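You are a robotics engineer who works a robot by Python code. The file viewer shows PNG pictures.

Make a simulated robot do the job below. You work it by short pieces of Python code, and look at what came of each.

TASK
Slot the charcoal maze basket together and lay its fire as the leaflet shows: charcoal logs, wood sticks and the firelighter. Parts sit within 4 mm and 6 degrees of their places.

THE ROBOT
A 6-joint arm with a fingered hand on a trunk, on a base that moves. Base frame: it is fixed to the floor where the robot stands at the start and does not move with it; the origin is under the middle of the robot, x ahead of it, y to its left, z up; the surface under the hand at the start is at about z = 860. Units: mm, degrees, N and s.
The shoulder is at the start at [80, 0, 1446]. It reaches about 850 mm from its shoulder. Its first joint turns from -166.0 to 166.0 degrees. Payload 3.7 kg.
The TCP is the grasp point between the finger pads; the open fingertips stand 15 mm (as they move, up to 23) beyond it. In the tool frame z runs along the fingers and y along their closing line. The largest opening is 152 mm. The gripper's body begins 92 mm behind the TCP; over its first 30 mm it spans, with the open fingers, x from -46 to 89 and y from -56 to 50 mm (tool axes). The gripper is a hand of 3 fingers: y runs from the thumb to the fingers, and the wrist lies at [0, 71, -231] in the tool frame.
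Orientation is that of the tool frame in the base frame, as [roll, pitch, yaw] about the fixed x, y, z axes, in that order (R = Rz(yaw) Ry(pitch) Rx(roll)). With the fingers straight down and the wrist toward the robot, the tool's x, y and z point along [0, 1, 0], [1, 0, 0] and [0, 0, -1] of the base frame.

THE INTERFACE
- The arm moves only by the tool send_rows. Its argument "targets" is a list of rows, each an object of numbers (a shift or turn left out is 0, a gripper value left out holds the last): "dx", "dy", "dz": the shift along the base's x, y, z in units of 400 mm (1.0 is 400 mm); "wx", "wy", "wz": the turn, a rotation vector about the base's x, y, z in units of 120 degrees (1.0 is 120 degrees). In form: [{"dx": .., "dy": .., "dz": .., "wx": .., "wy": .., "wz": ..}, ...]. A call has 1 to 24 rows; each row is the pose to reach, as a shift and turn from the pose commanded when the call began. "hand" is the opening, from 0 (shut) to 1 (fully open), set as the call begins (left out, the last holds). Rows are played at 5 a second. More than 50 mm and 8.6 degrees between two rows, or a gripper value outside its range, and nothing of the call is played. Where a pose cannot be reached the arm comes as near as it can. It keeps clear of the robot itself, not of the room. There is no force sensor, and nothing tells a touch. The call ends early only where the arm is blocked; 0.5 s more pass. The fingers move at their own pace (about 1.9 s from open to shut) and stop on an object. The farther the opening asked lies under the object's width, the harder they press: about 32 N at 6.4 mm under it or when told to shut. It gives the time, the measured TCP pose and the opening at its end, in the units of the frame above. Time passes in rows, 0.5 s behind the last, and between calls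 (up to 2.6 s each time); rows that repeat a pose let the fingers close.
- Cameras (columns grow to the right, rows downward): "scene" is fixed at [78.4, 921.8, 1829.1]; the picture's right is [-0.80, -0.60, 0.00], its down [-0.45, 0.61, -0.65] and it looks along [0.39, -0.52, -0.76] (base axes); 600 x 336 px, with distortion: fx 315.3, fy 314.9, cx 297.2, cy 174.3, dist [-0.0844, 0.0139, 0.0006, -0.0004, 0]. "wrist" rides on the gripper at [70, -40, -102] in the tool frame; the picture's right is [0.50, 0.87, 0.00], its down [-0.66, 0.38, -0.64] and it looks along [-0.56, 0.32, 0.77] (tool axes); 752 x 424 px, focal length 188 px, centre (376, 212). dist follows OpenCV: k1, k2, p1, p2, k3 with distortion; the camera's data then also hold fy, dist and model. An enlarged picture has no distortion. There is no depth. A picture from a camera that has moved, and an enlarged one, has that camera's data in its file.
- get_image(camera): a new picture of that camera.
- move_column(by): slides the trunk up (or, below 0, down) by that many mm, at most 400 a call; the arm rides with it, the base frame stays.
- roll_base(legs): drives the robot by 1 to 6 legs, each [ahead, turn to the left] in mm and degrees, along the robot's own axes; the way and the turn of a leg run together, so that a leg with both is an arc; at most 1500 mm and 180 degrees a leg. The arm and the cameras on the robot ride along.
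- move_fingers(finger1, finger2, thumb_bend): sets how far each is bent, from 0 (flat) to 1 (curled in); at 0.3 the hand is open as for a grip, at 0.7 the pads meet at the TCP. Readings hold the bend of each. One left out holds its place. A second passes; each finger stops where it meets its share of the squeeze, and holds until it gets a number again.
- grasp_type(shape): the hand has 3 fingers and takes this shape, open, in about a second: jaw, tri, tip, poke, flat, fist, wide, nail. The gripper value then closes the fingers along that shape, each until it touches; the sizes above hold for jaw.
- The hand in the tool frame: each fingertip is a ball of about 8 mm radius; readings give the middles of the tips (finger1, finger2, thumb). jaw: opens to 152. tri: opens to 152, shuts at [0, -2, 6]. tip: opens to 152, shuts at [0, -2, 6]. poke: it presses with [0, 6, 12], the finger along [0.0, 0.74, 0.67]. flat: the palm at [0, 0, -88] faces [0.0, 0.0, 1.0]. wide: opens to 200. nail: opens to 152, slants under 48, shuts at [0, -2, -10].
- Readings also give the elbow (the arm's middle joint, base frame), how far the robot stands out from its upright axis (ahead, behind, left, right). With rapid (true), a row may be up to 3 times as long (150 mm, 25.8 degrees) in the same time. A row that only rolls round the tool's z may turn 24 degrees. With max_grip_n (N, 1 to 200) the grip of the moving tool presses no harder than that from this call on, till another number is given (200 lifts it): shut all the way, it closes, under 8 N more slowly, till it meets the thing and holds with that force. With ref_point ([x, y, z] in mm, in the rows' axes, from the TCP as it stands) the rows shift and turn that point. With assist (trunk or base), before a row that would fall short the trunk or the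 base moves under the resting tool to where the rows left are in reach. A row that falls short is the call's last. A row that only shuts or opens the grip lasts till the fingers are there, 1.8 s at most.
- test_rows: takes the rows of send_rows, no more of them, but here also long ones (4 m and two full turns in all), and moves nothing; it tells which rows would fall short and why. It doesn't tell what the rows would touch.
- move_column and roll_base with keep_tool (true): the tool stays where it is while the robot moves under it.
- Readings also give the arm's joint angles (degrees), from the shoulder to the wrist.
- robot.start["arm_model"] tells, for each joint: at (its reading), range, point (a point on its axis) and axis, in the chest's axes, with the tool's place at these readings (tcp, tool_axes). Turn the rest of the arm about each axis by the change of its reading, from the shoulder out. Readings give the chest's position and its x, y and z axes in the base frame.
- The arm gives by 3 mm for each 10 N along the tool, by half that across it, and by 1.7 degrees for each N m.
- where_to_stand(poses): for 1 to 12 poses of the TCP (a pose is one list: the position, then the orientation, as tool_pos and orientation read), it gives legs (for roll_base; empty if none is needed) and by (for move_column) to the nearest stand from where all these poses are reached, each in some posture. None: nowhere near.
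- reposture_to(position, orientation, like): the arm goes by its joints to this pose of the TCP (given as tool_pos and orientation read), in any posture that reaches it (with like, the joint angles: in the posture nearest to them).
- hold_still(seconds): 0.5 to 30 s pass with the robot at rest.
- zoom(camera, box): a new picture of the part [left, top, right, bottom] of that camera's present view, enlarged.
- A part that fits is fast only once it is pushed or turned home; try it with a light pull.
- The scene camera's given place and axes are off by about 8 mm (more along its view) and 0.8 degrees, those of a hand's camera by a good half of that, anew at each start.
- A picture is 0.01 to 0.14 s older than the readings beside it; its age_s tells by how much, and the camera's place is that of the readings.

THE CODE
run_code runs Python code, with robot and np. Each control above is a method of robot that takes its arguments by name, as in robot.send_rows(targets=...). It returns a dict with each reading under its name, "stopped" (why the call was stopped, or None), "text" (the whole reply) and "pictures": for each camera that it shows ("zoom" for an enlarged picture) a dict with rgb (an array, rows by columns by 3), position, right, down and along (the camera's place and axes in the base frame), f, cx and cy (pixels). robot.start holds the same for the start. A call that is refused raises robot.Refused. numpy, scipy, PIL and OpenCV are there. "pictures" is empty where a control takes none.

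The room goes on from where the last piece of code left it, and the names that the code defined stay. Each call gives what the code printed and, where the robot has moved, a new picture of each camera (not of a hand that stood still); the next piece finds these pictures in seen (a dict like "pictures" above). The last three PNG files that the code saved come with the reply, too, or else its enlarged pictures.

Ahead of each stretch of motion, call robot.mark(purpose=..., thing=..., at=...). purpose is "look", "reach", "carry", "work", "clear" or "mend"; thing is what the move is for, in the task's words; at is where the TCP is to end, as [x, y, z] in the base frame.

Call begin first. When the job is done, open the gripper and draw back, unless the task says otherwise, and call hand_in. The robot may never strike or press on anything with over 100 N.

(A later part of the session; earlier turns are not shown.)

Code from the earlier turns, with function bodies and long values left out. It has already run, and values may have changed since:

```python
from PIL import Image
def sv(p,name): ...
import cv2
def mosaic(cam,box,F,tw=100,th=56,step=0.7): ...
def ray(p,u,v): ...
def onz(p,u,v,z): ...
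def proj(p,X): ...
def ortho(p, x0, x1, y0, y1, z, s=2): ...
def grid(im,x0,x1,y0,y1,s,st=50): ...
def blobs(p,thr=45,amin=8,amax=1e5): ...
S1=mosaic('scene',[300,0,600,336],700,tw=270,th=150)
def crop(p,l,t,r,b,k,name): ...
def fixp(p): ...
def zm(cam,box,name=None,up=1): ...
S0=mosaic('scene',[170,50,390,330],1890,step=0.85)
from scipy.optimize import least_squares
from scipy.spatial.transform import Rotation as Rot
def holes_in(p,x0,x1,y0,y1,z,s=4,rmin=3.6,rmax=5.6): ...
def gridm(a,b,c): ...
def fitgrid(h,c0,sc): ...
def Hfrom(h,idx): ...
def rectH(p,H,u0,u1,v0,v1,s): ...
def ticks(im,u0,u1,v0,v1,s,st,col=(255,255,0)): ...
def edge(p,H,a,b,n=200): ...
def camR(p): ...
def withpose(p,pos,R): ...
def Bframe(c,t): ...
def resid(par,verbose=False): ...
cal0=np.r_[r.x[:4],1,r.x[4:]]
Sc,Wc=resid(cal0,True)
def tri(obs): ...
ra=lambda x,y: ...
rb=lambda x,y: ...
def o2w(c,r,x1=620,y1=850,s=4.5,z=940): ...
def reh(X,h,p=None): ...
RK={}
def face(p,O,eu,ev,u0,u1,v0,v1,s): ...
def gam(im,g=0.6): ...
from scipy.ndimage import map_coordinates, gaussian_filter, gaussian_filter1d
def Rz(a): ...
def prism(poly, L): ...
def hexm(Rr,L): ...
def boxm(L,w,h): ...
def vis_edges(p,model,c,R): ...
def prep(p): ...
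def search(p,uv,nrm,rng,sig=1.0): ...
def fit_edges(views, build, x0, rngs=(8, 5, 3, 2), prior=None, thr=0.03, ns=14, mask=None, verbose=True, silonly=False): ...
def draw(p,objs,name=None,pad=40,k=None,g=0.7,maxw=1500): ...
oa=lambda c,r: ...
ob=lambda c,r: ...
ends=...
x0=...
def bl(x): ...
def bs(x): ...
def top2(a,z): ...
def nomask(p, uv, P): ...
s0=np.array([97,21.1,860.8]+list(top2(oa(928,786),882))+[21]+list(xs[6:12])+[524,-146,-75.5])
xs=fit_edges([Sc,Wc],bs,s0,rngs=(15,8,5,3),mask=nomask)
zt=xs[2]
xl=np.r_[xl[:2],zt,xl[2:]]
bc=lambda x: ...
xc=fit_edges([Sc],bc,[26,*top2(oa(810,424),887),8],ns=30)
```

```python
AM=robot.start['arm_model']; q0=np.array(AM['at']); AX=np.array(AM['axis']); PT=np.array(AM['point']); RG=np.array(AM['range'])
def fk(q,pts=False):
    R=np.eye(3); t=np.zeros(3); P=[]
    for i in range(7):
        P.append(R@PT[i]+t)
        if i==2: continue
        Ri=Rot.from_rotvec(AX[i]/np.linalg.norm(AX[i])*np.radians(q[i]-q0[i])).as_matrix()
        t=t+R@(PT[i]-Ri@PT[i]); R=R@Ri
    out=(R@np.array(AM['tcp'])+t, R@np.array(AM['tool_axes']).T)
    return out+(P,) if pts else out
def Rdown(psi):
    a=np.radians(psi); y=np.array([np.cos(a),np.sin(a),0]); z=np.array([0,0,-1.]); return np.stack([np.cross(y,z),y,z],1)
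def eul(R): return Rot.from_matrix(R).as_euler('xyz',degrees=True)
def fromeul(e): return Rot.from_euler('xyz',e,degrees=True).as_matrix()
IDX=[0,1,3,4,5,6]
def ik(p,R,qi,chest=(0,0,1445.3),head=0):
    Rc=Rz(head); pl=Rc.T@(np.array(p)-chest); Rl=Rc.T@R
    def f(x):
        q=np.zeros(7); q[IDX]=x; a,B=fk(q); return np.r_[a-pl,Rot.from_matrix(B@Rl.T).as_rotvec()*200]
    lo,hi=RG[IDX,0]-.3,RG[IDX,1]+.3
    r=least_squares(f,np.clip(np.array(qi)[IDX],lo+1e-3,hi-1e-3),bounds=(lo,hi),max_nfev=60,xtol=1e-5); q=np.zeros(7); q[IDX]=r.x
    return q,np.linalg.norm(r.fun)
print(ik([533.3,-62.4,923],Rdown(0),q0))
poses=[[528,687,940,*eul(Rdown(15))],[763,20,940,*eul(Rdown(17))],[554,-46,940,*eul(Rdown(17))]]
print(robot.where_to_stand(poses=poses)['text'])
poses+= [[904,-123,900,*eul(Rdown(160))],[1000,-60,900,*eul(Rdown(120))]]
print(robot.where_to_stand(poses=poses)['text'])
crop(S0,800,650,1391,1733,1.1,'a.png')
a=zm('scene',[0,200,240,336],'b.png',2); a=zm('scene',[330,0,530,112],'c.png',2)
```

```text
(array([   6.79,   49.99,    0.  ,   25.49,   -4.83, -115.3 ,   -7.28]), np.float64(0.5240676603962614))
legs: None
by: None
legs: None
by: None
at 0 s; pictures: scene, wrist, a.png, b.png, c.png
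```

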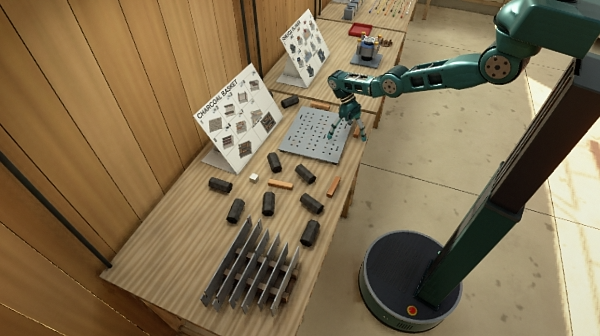

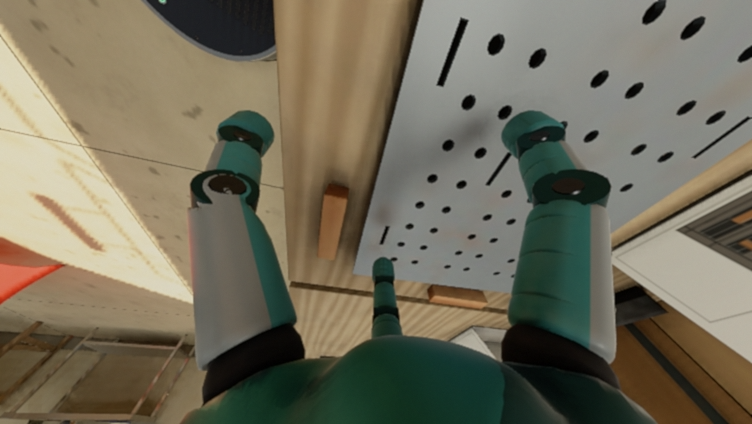

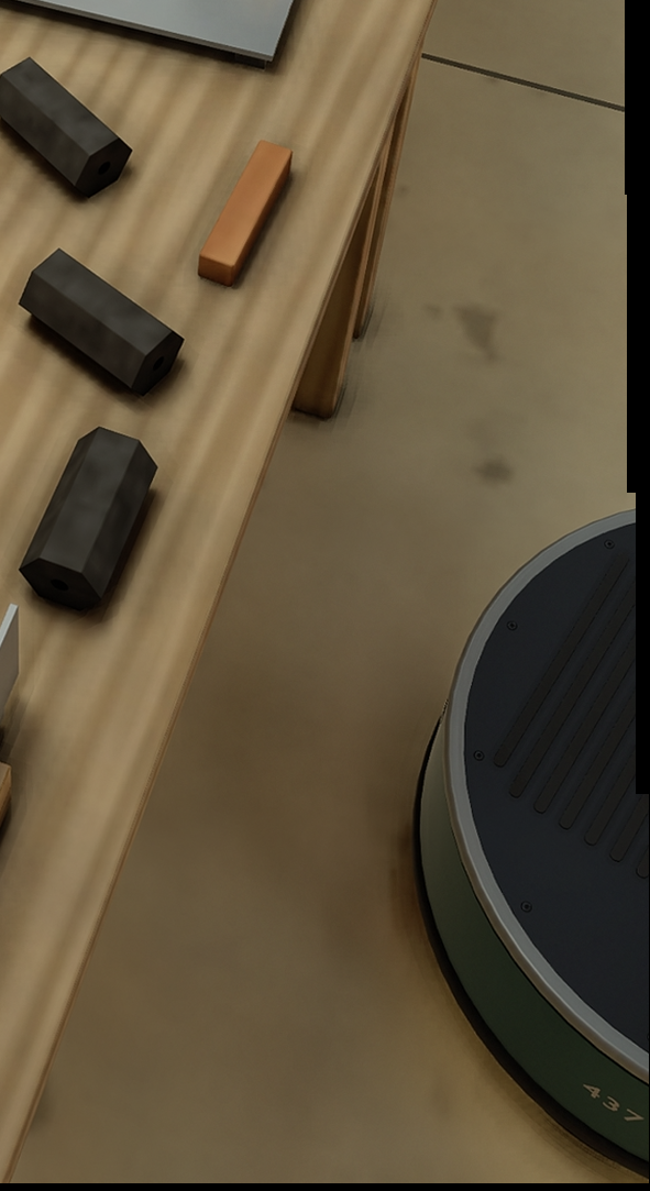

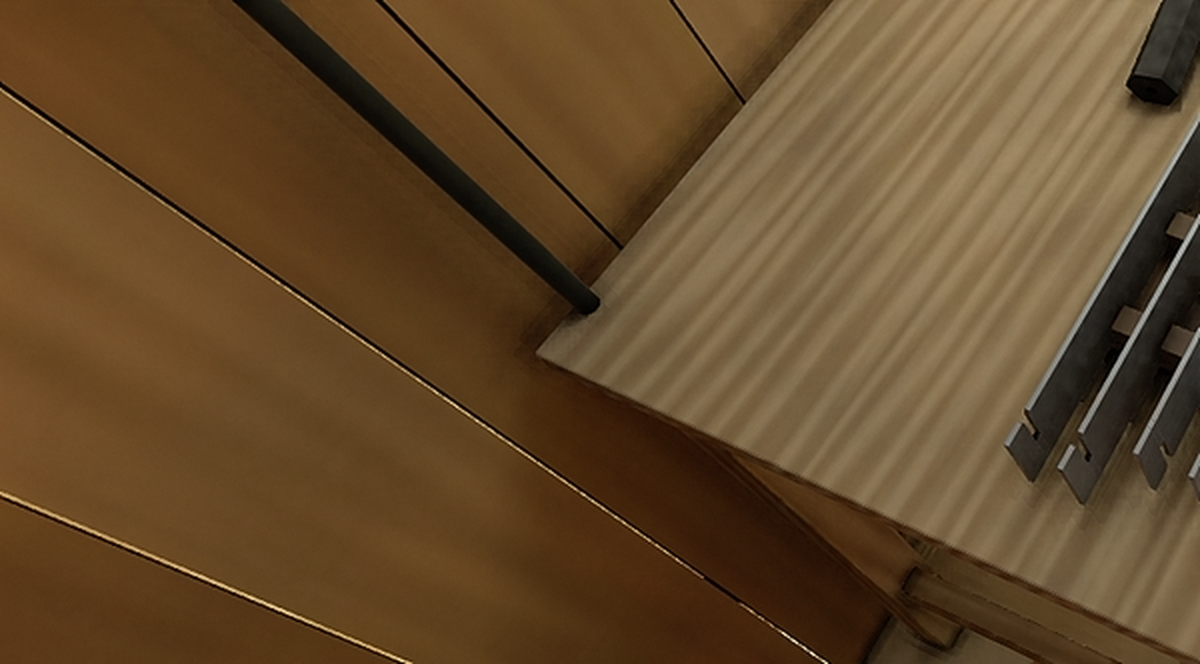

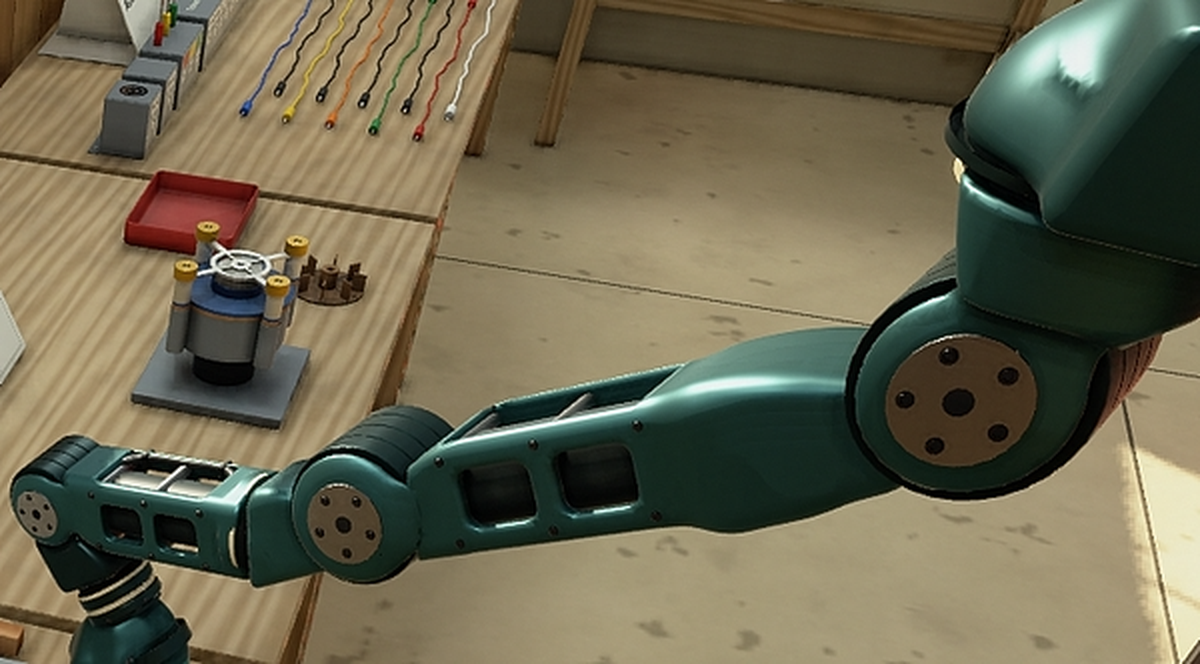

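```python
U=AX/np.maximum(np.linalg.norm(AX,axis=1,keepdims=True),1e-9)
WT=np.array(AM['tool_axes'])@(PT[5]-np.array(AM['tcp'])); print(WT)
SH=PT[1]; L1=np.linalg.norm(PT[3]-SH); L2=np.linalg.norm(PT[5]-PT[3])
el=lambda v:np.degrees(np.arctan2(v[2],np.hypot(v[0],v[1])))
e1=el(PT[3]-SH); e2=el(PT[5]-PT[3]); print(L1,L2,e1,e2,el(U[4]))
AT=np.array(AM['tool_axes'])@U[6]
def rv(a,d):
    th=np.radians(d);K=np.array([[0,-a[2],a[1]],[a[2],0,-a[0]],[-a[1],a[0],0]]); return np.eye(3)+np.sin(th)*K+(1-np.cos(th))*K@K
def sang(a,b,n):
    a=a-n*(a@n);b=b-n*(b@n); return np.degrees(np.arctan2(np.cross(a,b)@n,a@b))
wrap=lambda a:(a+180)%360-180
def aik(p,R,sh,head):
    Rc=Rz(head); w=Rc.T@(np.array(p)+R@WT-sh); Rl=Rc.T@R
    D=np.linalg.norm(w)
    if D>L1+L2: return [],-(D-L1-L2)
    q=np.zeros(7); q[0]=-np.degrees(np.arctan2(w[1],w[0]))
    bend=180-np.degrees(np.arccos(np.clip((L1**2+L2**2-D**2)/(2*L1*L2),-1,1)))
    al=np.degrees(np.arccos(np.clip((L1**2+D**2-L2**2)/(2*L1*D),-1,1)))
    q[1]=q0[1]+(el(w)-al-e1); q[3]=q0[3]+bend-(e2-e1)
    R3=rv(U[0],q[0]-q0[0])@rv(U[1],q[1]-q0[1])@rv(U[3],q[3]-q0[3])
    M=R3.T@Rl@np.array(AM['tool_axes']); a=M@U[6]
    ang=np.degrees(np.arccos(np.clip(a@U[4],-1,1))); sols=[]
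    for sg in(-1,1):
        qq=q.copy(); qq[5]=sg*ang; b=rv(U[5],qq[5]-q0[5])@U[6]; qq[4]=wrap(q0[4]+sang(b,a,U[4]))
        N=(rv(U[4],qq[4]-q0[4])@rv(U[5],qq[5]-q0[5])).T@M; qq[6]=wrap(q0[6]+sang(U[5],N@U[5],U[6]))
        m=np.min(np.minimum(qq-RG[:,0],RG[:,1]-qq)[IDX]); sols.append((m,qq))
    return sols,L1+L2-D
print(aik([533.3,-62.4,923],Rdown(0),np.array([80,0,1445.4]),0))
for sz in (1479,1400,1320):
  for z in (900,1040):
    print('shoulder',sz,'tcp z',z,' cols r=200..700 step 25')
    for psi in range(0,181,15):
        row=''
        for r_ in range(200,701,25):
            s,m=aik([r_,0,z],Rdown(psi),np.array([0,0,sz]),0)
            row+=' ' if not s else ('#' if s[0][0]>5 else '+' if s[0][0]>0 else 'f' if s[1][0]>0 else '.')
        print('%4d'%psi,row)
```

```text
[   0.    70.7 -230.6]
343.1350900155797 264.02630550761415 -34.18576197660564 -22.185959547393704 -14.560787001508803
([(np.float64(-1.0526948834247918), array([   6.79,   49.32,    0.  ,   27.02,   -4.86, -116.05,   -7.35])), (np.float64(-61.05269488342479), array([  6.79,  49.32,   0.  ,  27.02, 175.14, 116.05, 172.65]))], np.float64(4.1547620605094835))
shoulder 1479 tcp z 900  cols r=200..700 step 25
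   0 .........#           
  15 .........#           
  30 .........#           
  45 ........+#           
  60 ......++###          
  75 .++++######          
  90 ############         
 105 #############        
 120 ##############       
 135 ##############       
 150 ###############      
 165 ###############      
 180 ...............      
shoulder 1479 tcp z 1040  cols r=200..700 step 25
   0 ............         
  15 .............        
  30 .............        
  45 .............        
  60 .............#       
  75 ............+#       
  90 ..........++###      
 105 ......+++#######     
 120 +++##############    
 135 +################    
 150 ++################   
 165 .+################   
 180 ..................   
shoulder 1400 tcp z 900  cols r=200..700 step 25
   0 ...........          
  15 ...........+         
  30 ............         
  45 ............         
  60 ...........+#        
  75 .........++##        
  90 .....+++######       
 105 +##############      
 120 ################     
 135 ################     
 150 #################    
 165 #################    
 180 .................    
shoulder 1400 tcp z 1040  cols r=200..700 step 25
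   0 .............        
  15 .............        
  30 ..............       
  45 ..............       
  60 ..............+      
  75 ..............+      
  90 .............+##     
 105 ...........+#####    
 120 ........++########   
 135 ......++##########   
 150 ...+++#############  
 165 ....++++++++#######  
 180 ...................  
shoulder 1320 tcp z 900  cols r=200..700 step 25
   0 .............        
  15 .............        
  30 .............        
  45 .............        
  60 .............+       
  75 .............+#      
  90 ...........+###      
 105 .......+++######     
 120 ..++++###########    
 135 .+###############    
 150 .++###############   
 165 ..+###############   
 180 ..................   
shoulder 1320 tcp z 1040  cols r=200..700 step 25
   0 ..............       
  15 ..............       
  30 ..............       
  45 ...............      
  60 ...............      
  75 ...............+     
  90 ...............+#    
 105 ..............+##    
 120 ............+#####   
 135 ...........+#######  
 150 ..........+########  
 165 ..........++++++###  
 180 ....................
at 0 s; pictures: none, as the robot has not moved
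```

```python
st=robot.start
def pose(r): return np.array(r['tool_pos'],float),fromeul(r['orientation'])
def balls(p,cs,rad=8,name=None,pad=60,k=None,maxw=900):
    pts=[]
    for c in cs:
        d=c-p['position']; D=np.linalg.norm(d); d/=D; a=np.cross(d,[0.3,0.2,1]); a/=np.linalg.norm(a); b=np.cross(d,a)
        t=np.linspace(0,2*np.pi,40)[:,None]; pts.append(proj(p,c+rad*D/np.sqrt(D*D-rad*rad)*(a*np.cos(t)+b*np.sin(t))))
    pts=np.vstack(pts); Hh,Ww=p['rgb'].shape[:2]
    l,t=np.clip(pts.min(0)-pad,0,[Ww-2,Hh-2]).astype(int); r,b=np.clip(pts.max(0)+pad,0,[Ww,Hh]).astype(int)
    k=k or min(6,maxw/(r-l),maxw/(b-t)); im=cv2.resize(gam(p['rgb'][t:b,l:r],0.7),None,fx=k,fy=k,interpolation=cv2.INTER_CUBIC)
    for q in (pts-[l,t]+.5)*k-.5: cv2.circle(im,(int(round(q[0])),int(round(q[1]))),1,(255,0,255),-1)
    if name: Image.fromarray(im).save(name)
    return im
p,R=pose(st); tips=p+np.array(st['fingertips'])@R.T
balls(Sc,tips,name='a.png',pad=70,maxw=1500); balls(Wc,tips,name='b.png',pad=150,maxw=1700)
# finger1 in its own plane
e=R@np.array([np.cos(np.pi/6),.5,0]); b=(0,120,-30,120,8)
Image.fromarray(ticks(gam(face(Sc,p,e,[0,0,1],*b)),*b,10)).save('c.png')
```

```text
at 0 s; pictures: a.png, b.png, c.png
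```

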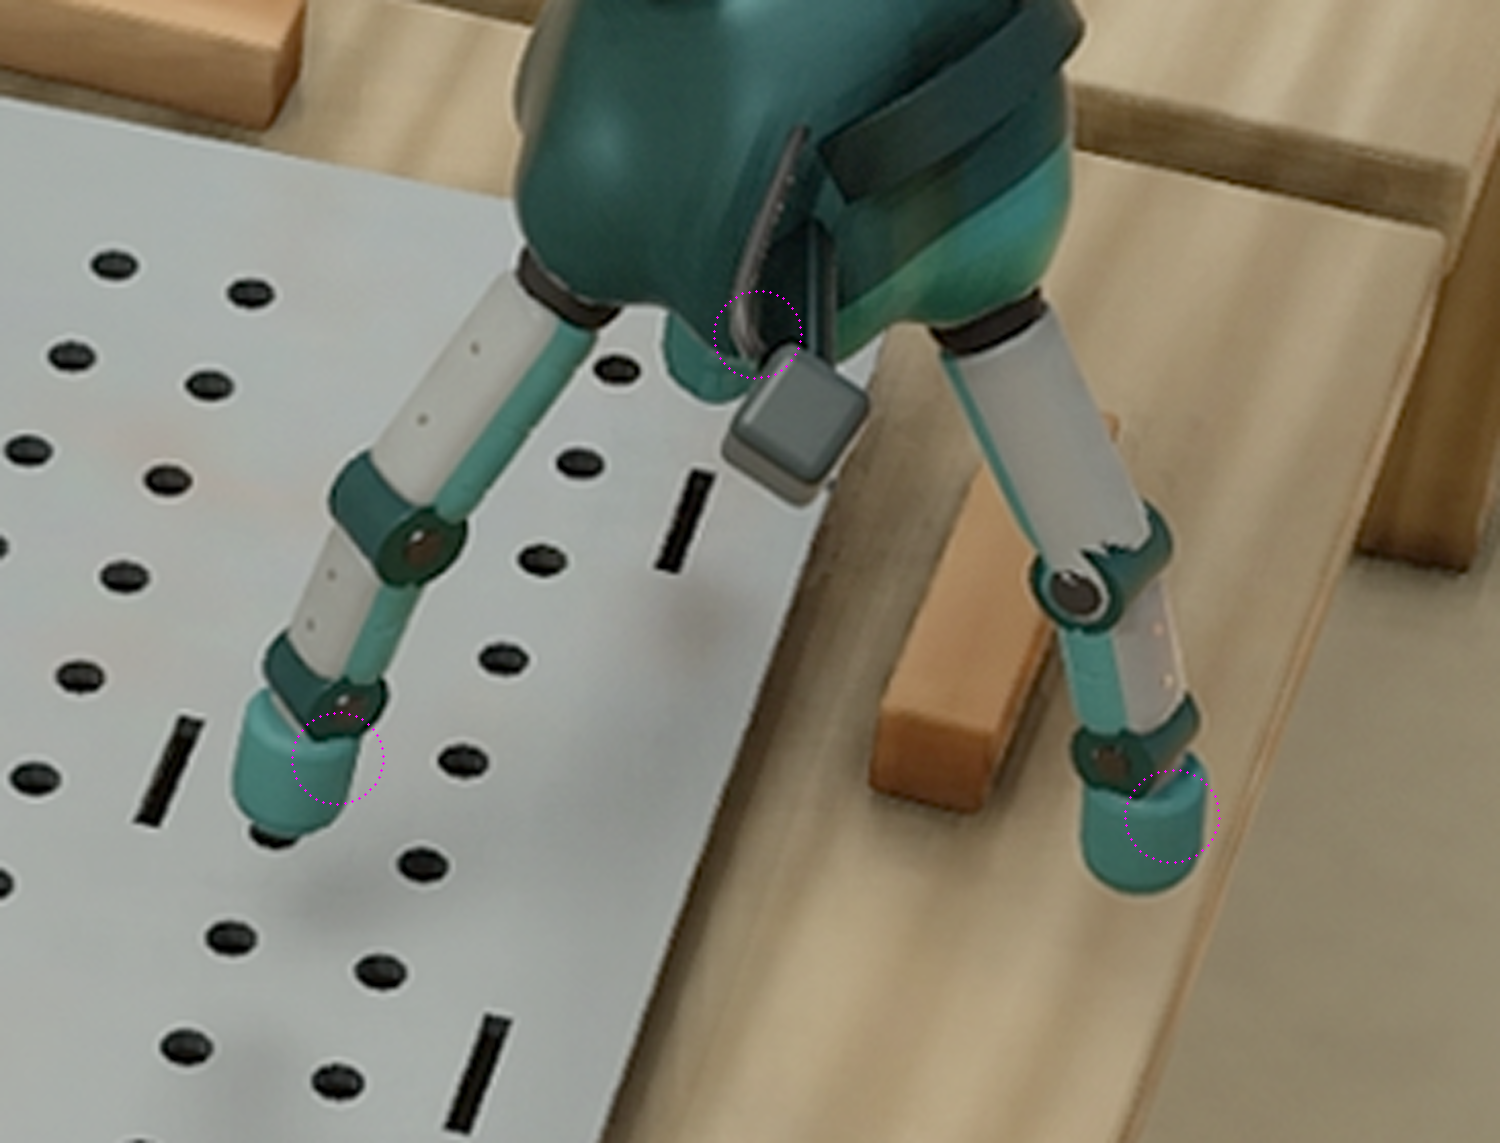

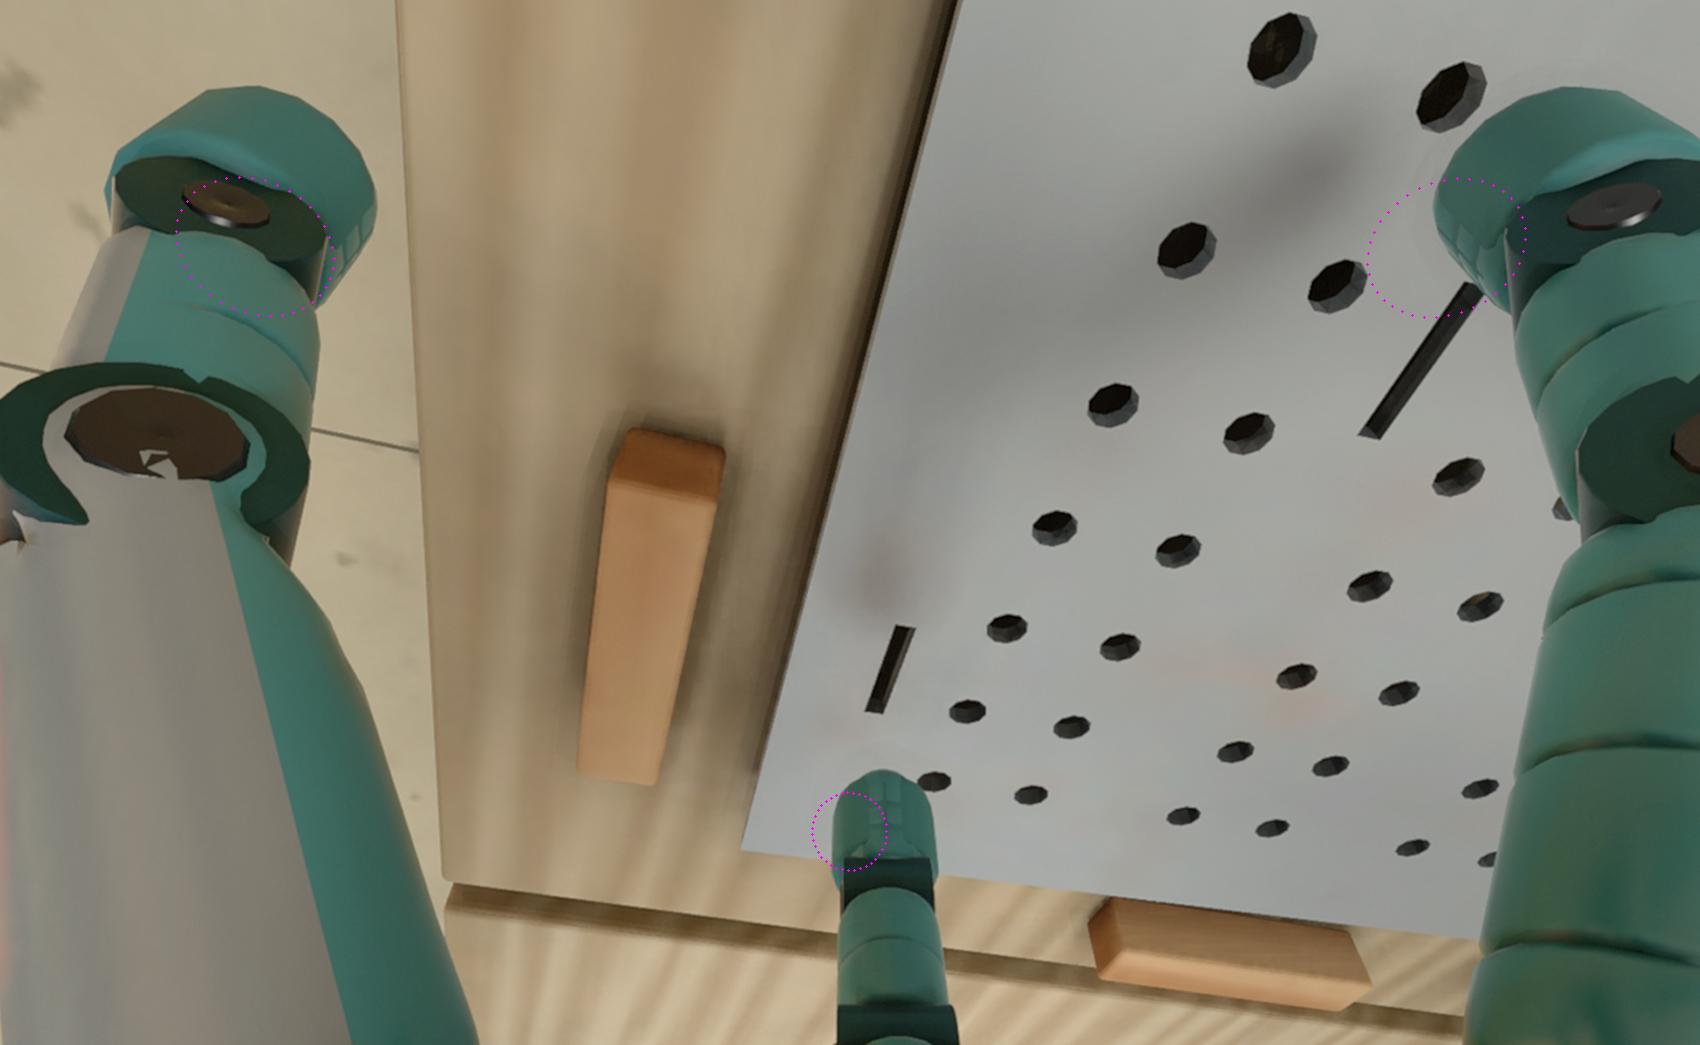

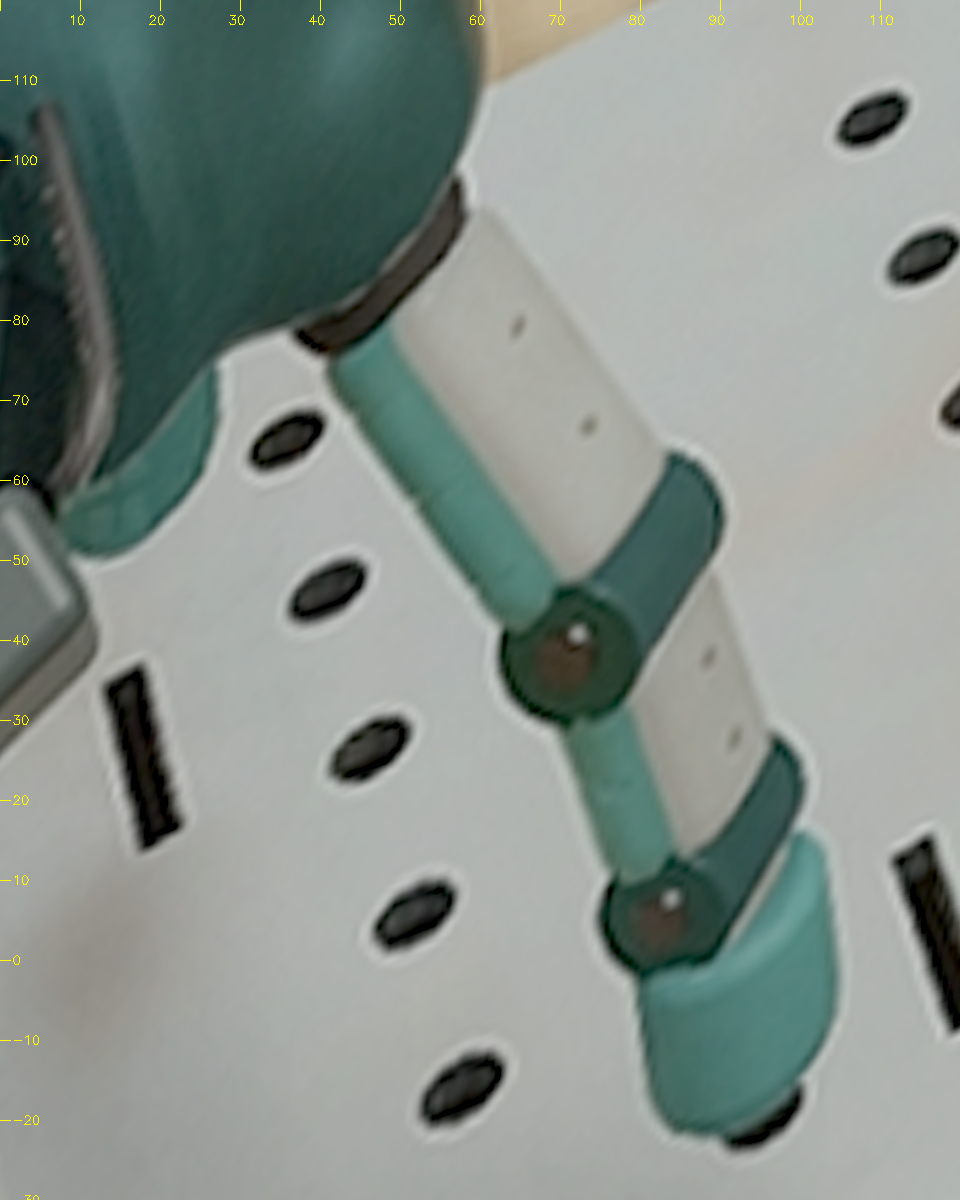

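```python
nT=np.array([np.cos(np.radians(15)),np.sin(np.radians(15))]); sT=np.array([-nT[1],nT[0]])
T2W=lambda d,s:nT*(d+413)+sT*s
W2T=lambda p:np.array([p[:2]@nT-413,p[:2]@sT])
cB,RB=Bframe(cal0[:3],cal0[3])
B2W=lambda u,v,w=0:cB+RB@np.array([u,v,w])
def grasp(psi,single,tau):
    chi=psi+{0:0,1:-120,2:120}[single]; n=np.array([np.cos(np.radians(chi)),np.sin(np.radians(chi)),0])
    return rv(n,tau)@Rdown(psi)
rk={k:(a+b)/2+np.r_[nT*2,0] for k,(a,b) in RK.items()}
jobs={'Lfar':(rk['L1'],B2W(0,109.5),[2.4,-177.6]),'Lnear':(rk['L2'],B2W(0,-109.5),[2.4,-177.6]),'Eleft':(rk['E1'],B2W(-135.3,0),[92.4]),'Eright':(rk['E2'],B2W(135.3,0),[-87.6]),'Dfar':(rk['D1'],B2W(-50.5,36.5),[2.4]),'Dnear':(rk['D2'],B2W(50.5,-36.5),[-177.6])}
def marg(p,R,sh,head=15):
    s,m=aik(p,R,sh,head)
    if not s: return -99,None
    return min(s[0][0],m/2),s[0][1]
def evalstand(sh,singles=(0,),taus=(0,-10,10,-20,20),show=False):
    tot=[]
    for k,(a,b,rots) in jobs.items():
        res=[]
        for sg in singles:
            for chi in(15,195):
                psi=chi-{0:0,1:-120,2:120}[sg]
                for tau in taus:
                    R=grasp(psi,sg,tau)
                    m1,qa=marg([*a[:2],939],R,sh); m2,_=marg([*a[:2],975],R,sh)
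                    if min(m1,m2)<-3: continue
                    for ro in rots:
                        R2=Rz(ro)@R; m3,qb=marg([*b[:2],941],R2,sh); m4,_=marg([*b[:2],965 if k[0]=='L' else 1015],R2,sh)
                        m=min(m1,m2,m3,m4)
                        if m>-3: res.append((m,sg,wrap(psi),tau,ro,qa[6],qb[6]))
        good=[r for r in res if r[0]>2]
        good.sort(key=lambda r:abs(r[5]-r[6])+2*abs(r[3]))
        if show: print(k); [print('   ',np.array(g)) for g in good[:4]]
        tot.append(abs(good[0][5]-good[0][6])+2*abs(good[0][3]) if good else 999)
    return np.array(tot)
for singles in((0,),(0,1,2)):
  for sz in(1479,1440):
    for d in(-120,-40,30):
        for s in(100,170):
            print(singles,sz,d,s,evalstand(np.r_[T2W(d,s),sz],singles).round())
```

```text
(0,) 1479 -120 100 [261. 228. 999.  18. 246.  62.]
(0,) 1479 -120 170 [241. 235. 999.  62. 244. 999.]
(0,) 1479 -40 100 [242. 101. 188.  35. 234.  43.]
(0,) 1479 -40 170 [243.  98. 999.  29. 232.  82.]
(0,) 1479 30 100 [ 98.  42. 183.  51. 219.  27.]
(0,) 1479 30 170 [235.  55. 999.  48. 217.  42.]
(0,) 1440 -120 100 [252. 241. 999.  18. 255. 999.]
(0,) 1440 -120 170 [255. 245. 999.   6. 253. 999.]
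(0,) 1440 -40 100 [138.  99. 999.  34. 243.  86.]
(0,) 1440 -40 170 [252. 234. 999.  28. 241. 999.]
(0,) 1440 30 100 [245. 216. 999.  49. 229.  46.]
(0,) 1440 30 170 [244.  78. 999.  45. 228.  64.]
(0, 1, 2) 1479 -120 100 [261. 228. 228.  18. 117.  62.]
(0, 1, 2) 1479 -120 170 [237. 148. 172.  62. 140. 295.]
(0, 1, 2) 1479 -40 100 [117. 101. 188.  35. 234.  43.]
(0, 1, 2) 1479 -40 170 [ 96.  64. 999.  29. 232.  51.]
(0, 1, 2) 1479 30 100 [ 98.  42. 183.  47. 219.  27.]
(0, 1, 2) 1479 30 170 [235.  42. 999.  48. 217.  29.]
(0, 1, 2) 1440 -120 100 [ 86. 241. 209.  18. 136. 298.]
(0, 1, 2) 1440 -120 170 [104. 245. 211.   6. 253. 999.]
(0, 1, 2) 1440 -40 100 [110.  99. 999.  34. 243.  46.]
(0, 1, 2) 1440 -40 170 [ 98.  60. 999.  28. 241.  48.]
(0, 1, 2) 1440 30 100 [147.  41. 999.  49. 229.  28.]
(0, 1, 2) 1440 30 170 [244.  40. 999.  45. 228.  27.]
at 0 s; pictures: none, as the robot has not moved
```

```python
def panel(items,name,cols=3):
    ims=[]
    for p,(u,v),hw_,k in items:
        l,t=int(u-hw_),int(v-hw_); im=cv2.resize(gam(p['rgb'][t:t+2*hw_,l:l+2*hw_],0.6),(500,500),interpolation=cv2.INTER_CUBIC); s=500/(2*hw_)
        for a in range(int(np.ceil(l/k)*k),l+2*hw_,k):
            c=int((a-l+.5)*s); cv2.line(im,(c,0),(c,8),(255,255,0),1); cv2.putText(im,str(a),(c-16,20),0,0.4,(255,255,0),1)
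        for a in range(int(np.ceil(t/k)*k),t+2*hw_,k):
            c=int((a-t+.5)*s); cv2.line(im,(0,c),(8,c),(255,255,0),1); cv2.putText(im,str(a),(10,c+4),0,0.4,(255,255,0),1)
        cv2.drawMarker(im,(int((u-l+.5)*s),int((v-t+.5)*s)),(255,0,255),cv2.MARKER_CROSS,14,1); ims.append(im)
    while len(ims)%cols: ims.append(np.zeros_like(ims[0]))
    Image.fromarray(np.vstack([np.hstack(ims[i:i+cols]) for i in range(0,len(ims),cols)])).save(name)
fw={'tD':(965,540),'tP':(905,735),'fD':(2150,540),'fP':(2263,741),'2D':(1529,1108),'2P':(1537,1240)}
fs={'tD':(1202.5,530.5),'tP':(1194.5,494.5),'fD':(1011,520),'fP':(1022,481)}
panel([(Wc,fw[k],100,40) for k in fw],'a.png'); panel([(Sc,fs[k],20,10) for k in fs],'b.png',2)
print(evalstand(np.r_[T2W(30,100),1479],show=True))
```

```text
Lfar
    [   6.27    0.     15.     10.   -177.6    47.66  125.67]
    [   7.7     0.     15.     20.   -177.6    42.87  125.54]
    [  25.81    0.   -165.      0.      2.4  -108.22  126.65]
    [   9.23    0.   -165.     10.      2.4  -106.59  125.67]
Lnear
    [   4.58    0.     15.      0.   -177.6    57.09   99.52]
    [   4.79    0.     15.     10.   -177.6    54.49   92.56]
    [   7.47    0.     15.     20.   -177.6    48.77   84.05]
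    [   4.81    0.   -165.    -20.   -177.6   -99.86  -61.25]
Eleft
    [   3.1     0.     15.      0.     92.4    64.14 -118.49]
    [   4.77    0.     15.     10.     92.4    60.32 -121.92]
    [   2.21    0.     15.     20.     92.4    54.08 -125.41]
Eright
    [  16.52    0.   -165.      0.    -87.6   -99.47 -150.56]
    [  16.62    0.   -165.     10.    -87.6  -100.96 -147.9 ]
    [  16.22    0.   -165.    -10.    -87.6   -95.8  -153.82]
    [   2.2     0.   -165.     20.    -87.6   -96.66 -144.98]
Dfar
    [  16.09    0.   -165.      0.      2.4   -95.71  123.54]
    [  12.22    0.   -165.    -10.      2.4   -91.53  125.9 ]
    [  13.05    0.   -165.     10.      2.4   -97.7   121.62]
    [   8.26    0.   -165.    -20.      2.4   -85.56  127.94]
Dnear
    [   5.97    0.     15.      0.   -177.6    80.39  107.25]
    [   9.96    0.     15.     10.   -177.6    75.54  102.56]
    [   4.27    0.     15.    -10.   -177.6    82.69  110.78]
    [  15.63    0.     15.     20.   -177.6    68.61   96.91]
[ 98.01  42.43 182.64  51.09 219.26  26.86]
at 0 s; pictures: a.png, b.png
```

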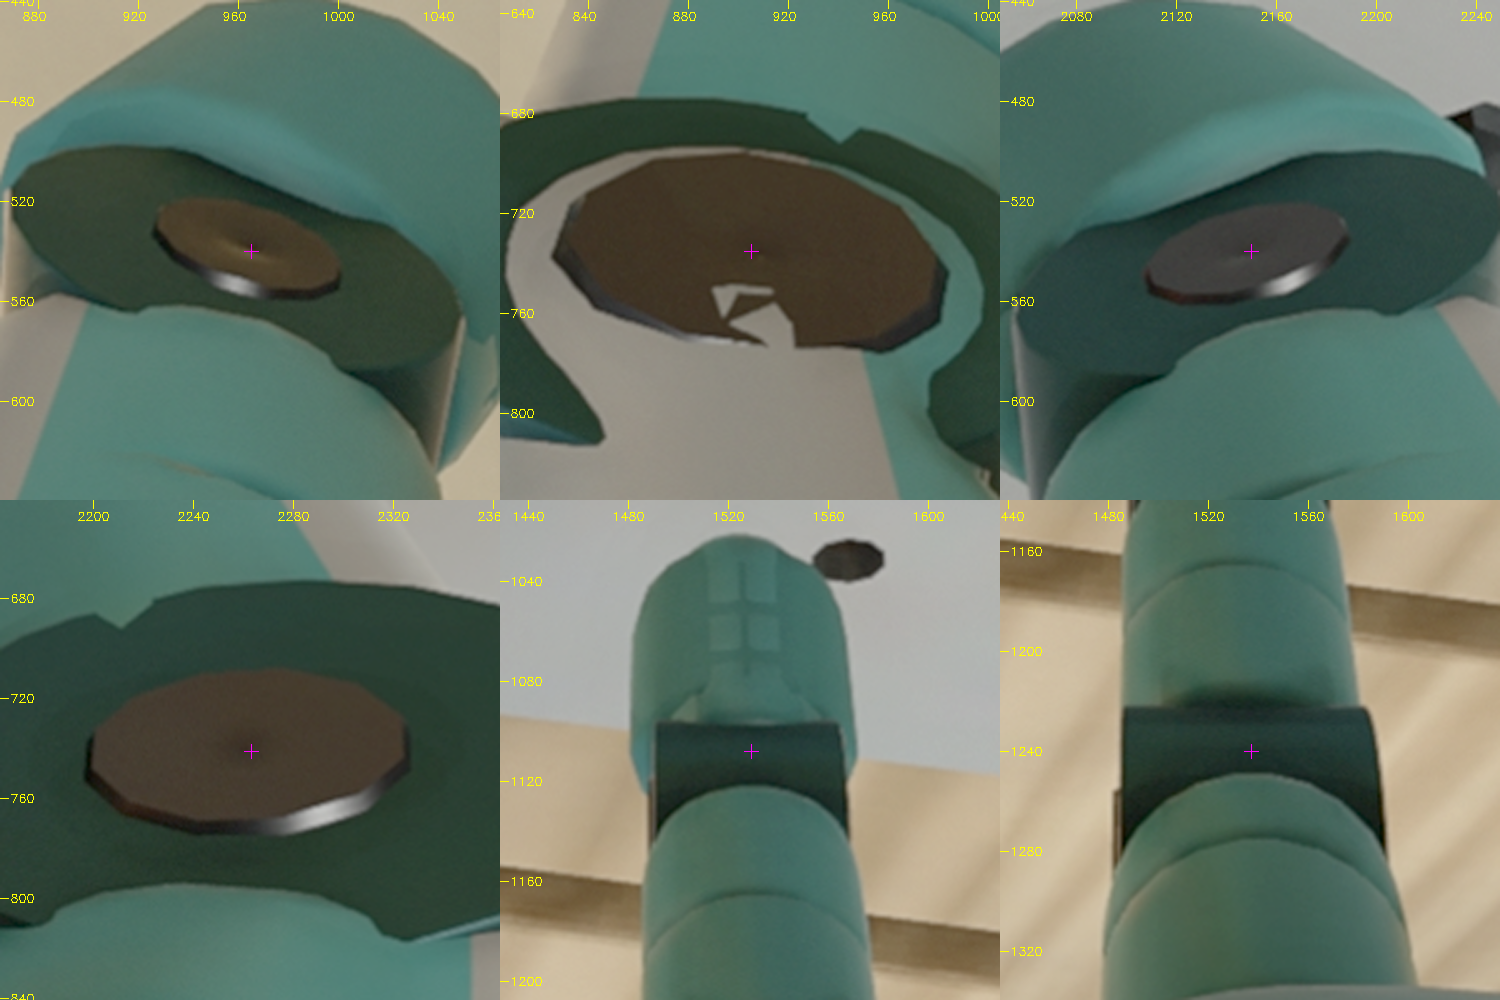

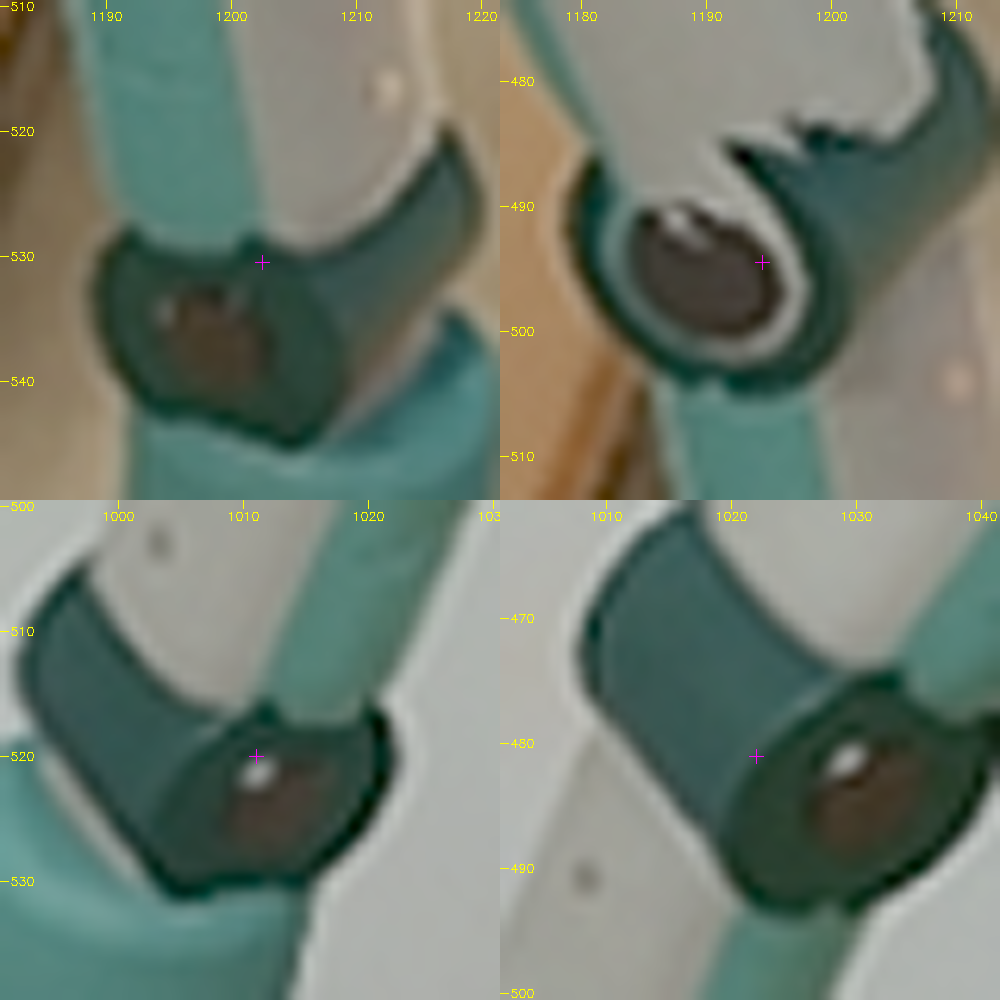

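```python
fw={'tD':(963,537),'tP':(903,731),'fD':(2149,539),'fP':(2262,736)}
fs={'tD':(1198.5,536.3),'tP':(1190,495.6),'fD':(1012.7,524.3),'fP':(1030.5,484.6)}
p0,R0=pose(st); K={}
for k in fw:
    X,e=tri([(Wc,fw[k]),(Sc,fs[k])]); K[k]=R0.T@(X-p0); print(k,K[k],np.round(e,2))
camT=R0.T@(Wc['position']-p0); print('cam',camT)
a=np.array([np.cos(np.radians(-30)),np.sin(np.radians(-30)),0]); l=np.array([-a[1],a[0],0])
for k in K: print(k,'along',K[k]@a,'lat',K[k]@l,'z',K[k][2])
# finger2 knuckles: put them at the height of the others
for nm,uvs,z in(('2D',[(1489,1120),(1567,1120)],(K['tD'][2]+K['fD'][2])/2),('2P',[(1486,1262),(1589,1262)],(K['tP'][2]+K['fP'][2])/2)):
    for uv in uvs:
        X=R0.T@(onz(Wc,*uv,p0[2]-z)-p0); print(nm,X@a,X@l)
# column and base in the scene camera
S1c=withpose(fixp(S1),Sc['position'],camR(Sc))
for uv,z in(((268,712),270),((326,741),270),((312,628),270),((147,665),270),((240,558),270),((378,700),270)): print(onz(S1c,*uv,z))
```

```text
tD [ 18.19 -78.12 -16.91] [0.01 0.01]
tP [ 19.2  -66.63 -49.07] [0.03 0.03]
fD [ 83.    34.92 -16.04] [0.09 0.09]
fP [ 73.77  28.96 -48.92] [0.06 0.06]
cam [  70.96  -41.12 -101.13]
tD along 54.81429363496755 lat -58.557711783649026 z -16.91115246912548
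tP along 49.94376075398761 lat -48.100415597081614 z -49.073115868767545
fD along 54.421443059435695 lat 71.73876055562575 z -16.04300757543989
fP along 49.40756192571089 lat 61.96824075833274 z -48.919624581691835
2D -66.52536378334823 -1.8063854916875721
2D -66.51515759644637 14.868861350768944
2P -55.53680195548232 -1.9698177750484167
2P -55.51838945287425 15.662980367263055
[-58.22 138.42 270.  ]
[-181.19  123.33  270.  ]
[ -65.35 -109.72  270.  ]
[205.85 201.26 270.  ]
[ 150.42 -187.51  270.  ]
[-243.22  -29.96  270.  ]
at 0 s; pictures: none, as the robot has not moved
```

```python
T0=np.array([[72.7,42,6],[-72.7,42,6],[0,-84,6]])
rows=[]
for dz in(-6,-3,0):
    off=7*a+6.7*l+[0,0,dz]; tp=p0+(T0+off)@R0.T
    ims=[balls(Sc,tp[:1],pad=14),balls(Sc,tp[2:],pad=14),balls(Wc,tp[1:2],pad=40),balls(Wc,tp[:1],pad=70)]
    rows.append(np.hstack([cv2.resize(i,(400,400)) for i in ims]))
Image.fromarray(np.vstack(rows)).save('a.png')
```

```text
at 0 s; pictures: a.png
```

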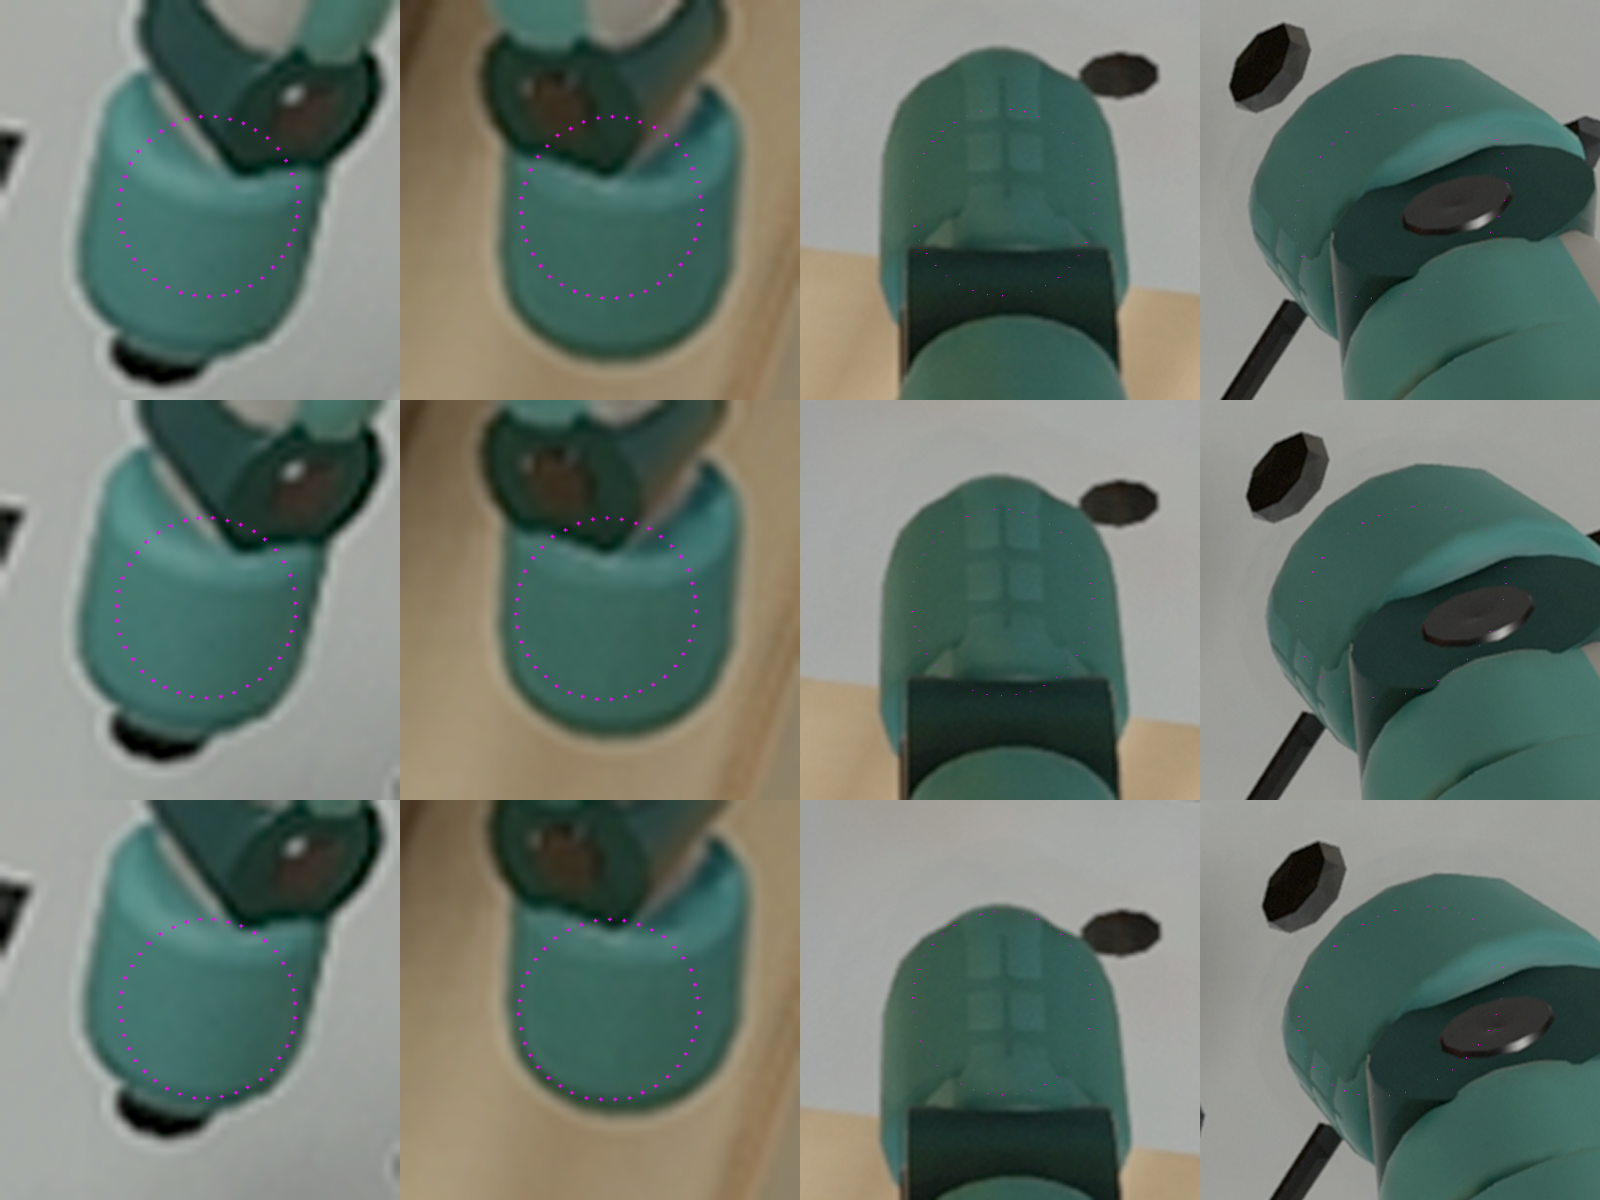

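```python
offT=7*a+6.7*l+[0,0,0.3]; dW=-(R0@offT); print(dW)
Sc=withpose(Sc,Sc['position']+dW,camR(Sc)); Wc=withpose(Wc,Wc['position']+dW,camR(Wc))
CAMp=R0.T@(Wc['position']-p0); CAMR=R0.T@camR(Wc); print(CAMp)
SCp,SCR=Sc['position'].copy(),camR(Sc)
cB=cB+dW; zt=zt+dW[2]
LOGS=[np.r_[q[:2]+dW[:2],q[2]] for q in xl[3:].reshape(-1,3)]; STICKS=[np.r_[q[:2]+dW[:2],q[2]] for q in xs[3:].reshape(-1,3)]; CUBE=np.r_[xc[1:3]+dW[:2],xc[3]]
rk={k:v+dW for k,v in rk.items()}
TE=413+dW[:2]@nT; print('edge',TE,cB,zt)
T2W=lambda d,s:nT*(d+TE)+sT*s
W2T=lambda p:np.array([p[:2]@nT-TE,p[:2]@sT])
plan=[('L1',B2W(0,109.5),15,-177.6),('L2',B2W(0,-109.5),15,-177.6),('E1',B2W(-135.3,0),15,92.4),('E2',B2W(135.3,0),195,-87.6),('D1',B2W(-50.5,36.5),195,2.4),('D2',B2W(50.5,-36.5),15,-177.6)]
for d in(30,55):
  for s in(60,90,120):
    sh=np.r_[T2W(d,s),1479]; print(d,s)
    for tau in(0,10):
        out=[]
        for k,b,psi,ro in plan:
            R=grasp(psi,0,tau); R2=Rz(ro)@R
            out.append([marg([*rk[k][:2],939],R,sh)[0],marg([*rk[k][:2],975],R,sh)[0],marg([*b[:2],965 if k[0]=='L' else 1015],R2,sh)[0],marg([*b[:2],941],R2,sh)[0]])
        print('  ',tau,' | '.join(' '.join('%3.0f'%v for v in o) for o in out))
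poses=[[*rk['L1'][:2],940,*eul(Rdown(195))],[*B2W(0,109.5)[:2],940,*eul(Rdown(197))],[*B2W(135,0)[:2],940,*eul(Rdown(107))],[*rk['D2'][:2],940,*eul(Rdown(15))]]
print(robot.where_to_stand(poses=poses)['text'])
```

```text
[-2.29 -9.42  0.28]
[  61.54  -43.42 -101.43]
edge 408.35473398540375 [656.4  -22.41 880.97] 860.8122548462452
30 60
   0 -99 -99  33  38 | -99   3   9  13 |   3  10  11  25 |  26  23  18  23 |  25  19  19  34 |  16  10  10  22
   10 -99   7  40  42 |   8  10  18  22 |  16   9   3  16 |   8  17  18  25 |   9  17  17  30 |  19  13  17  30
30 90
   0 -99   4  33  37 |   5   5   9  13 |  11   3  12  26 |  26  20  17  22 |  22  16  18  32 |  12   6  10  22
   10   8   7  40  45 |  12   5  17  21 |  11   5   7  20 |  21  17  17  24 |  20  13  20  34 |  16  10  17  30
30 120
   0   6   1  33  37 |   6  -1  10  14 |   5  -1  14  28 |  24  18  16  20 |  20  14  17  30 |   9   3  11  23
   10   8   1  40  44 |   7   1  17  21 |   7   1  11  24 |  20  14  16  24 |  16  10  25  38 |  13   7  18  30
55 60
   0 -99 -99  31  36 | -99   8   6  10 |   7   9   8  22 |  26  20  15  19 |  23  17  17  31 |  18  11   7  19
   10   4  11  37  42 |  14   9  14  18 |  16  10   4  17 |   9  18  15  22 |   9  16  14  28 |  20  15  15  28
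55 90
   0   2   6  31  35 |  11   4   6  10 |  10   3   9  23 |  23  18  13  18 |  20  14  16  29 |  13   8   8  20
   10  12   5  38  43 |  11   5  14  18 |  11   5   9  22 |  21  15  14  21 |  17  11  18  32 |  18  12  15  27
55 120
   0   7  -0  31  35 |   5  -1   7  11 |   5  -1  11  25 |  21  15  12  17 |  17  12  15  28 |  10   5   9  20
   10   7   1  38  42 |   7   1  14  18 |   8   2  13  26 |  17  12  13  20 |  14   8  22  36 |  15   9  15  27
legs: [[0.0, 31.0], [437.3, 0.0], [0.0, -16.0]]
by: 0.0
at 0 s; pictures: scene, wrist
```

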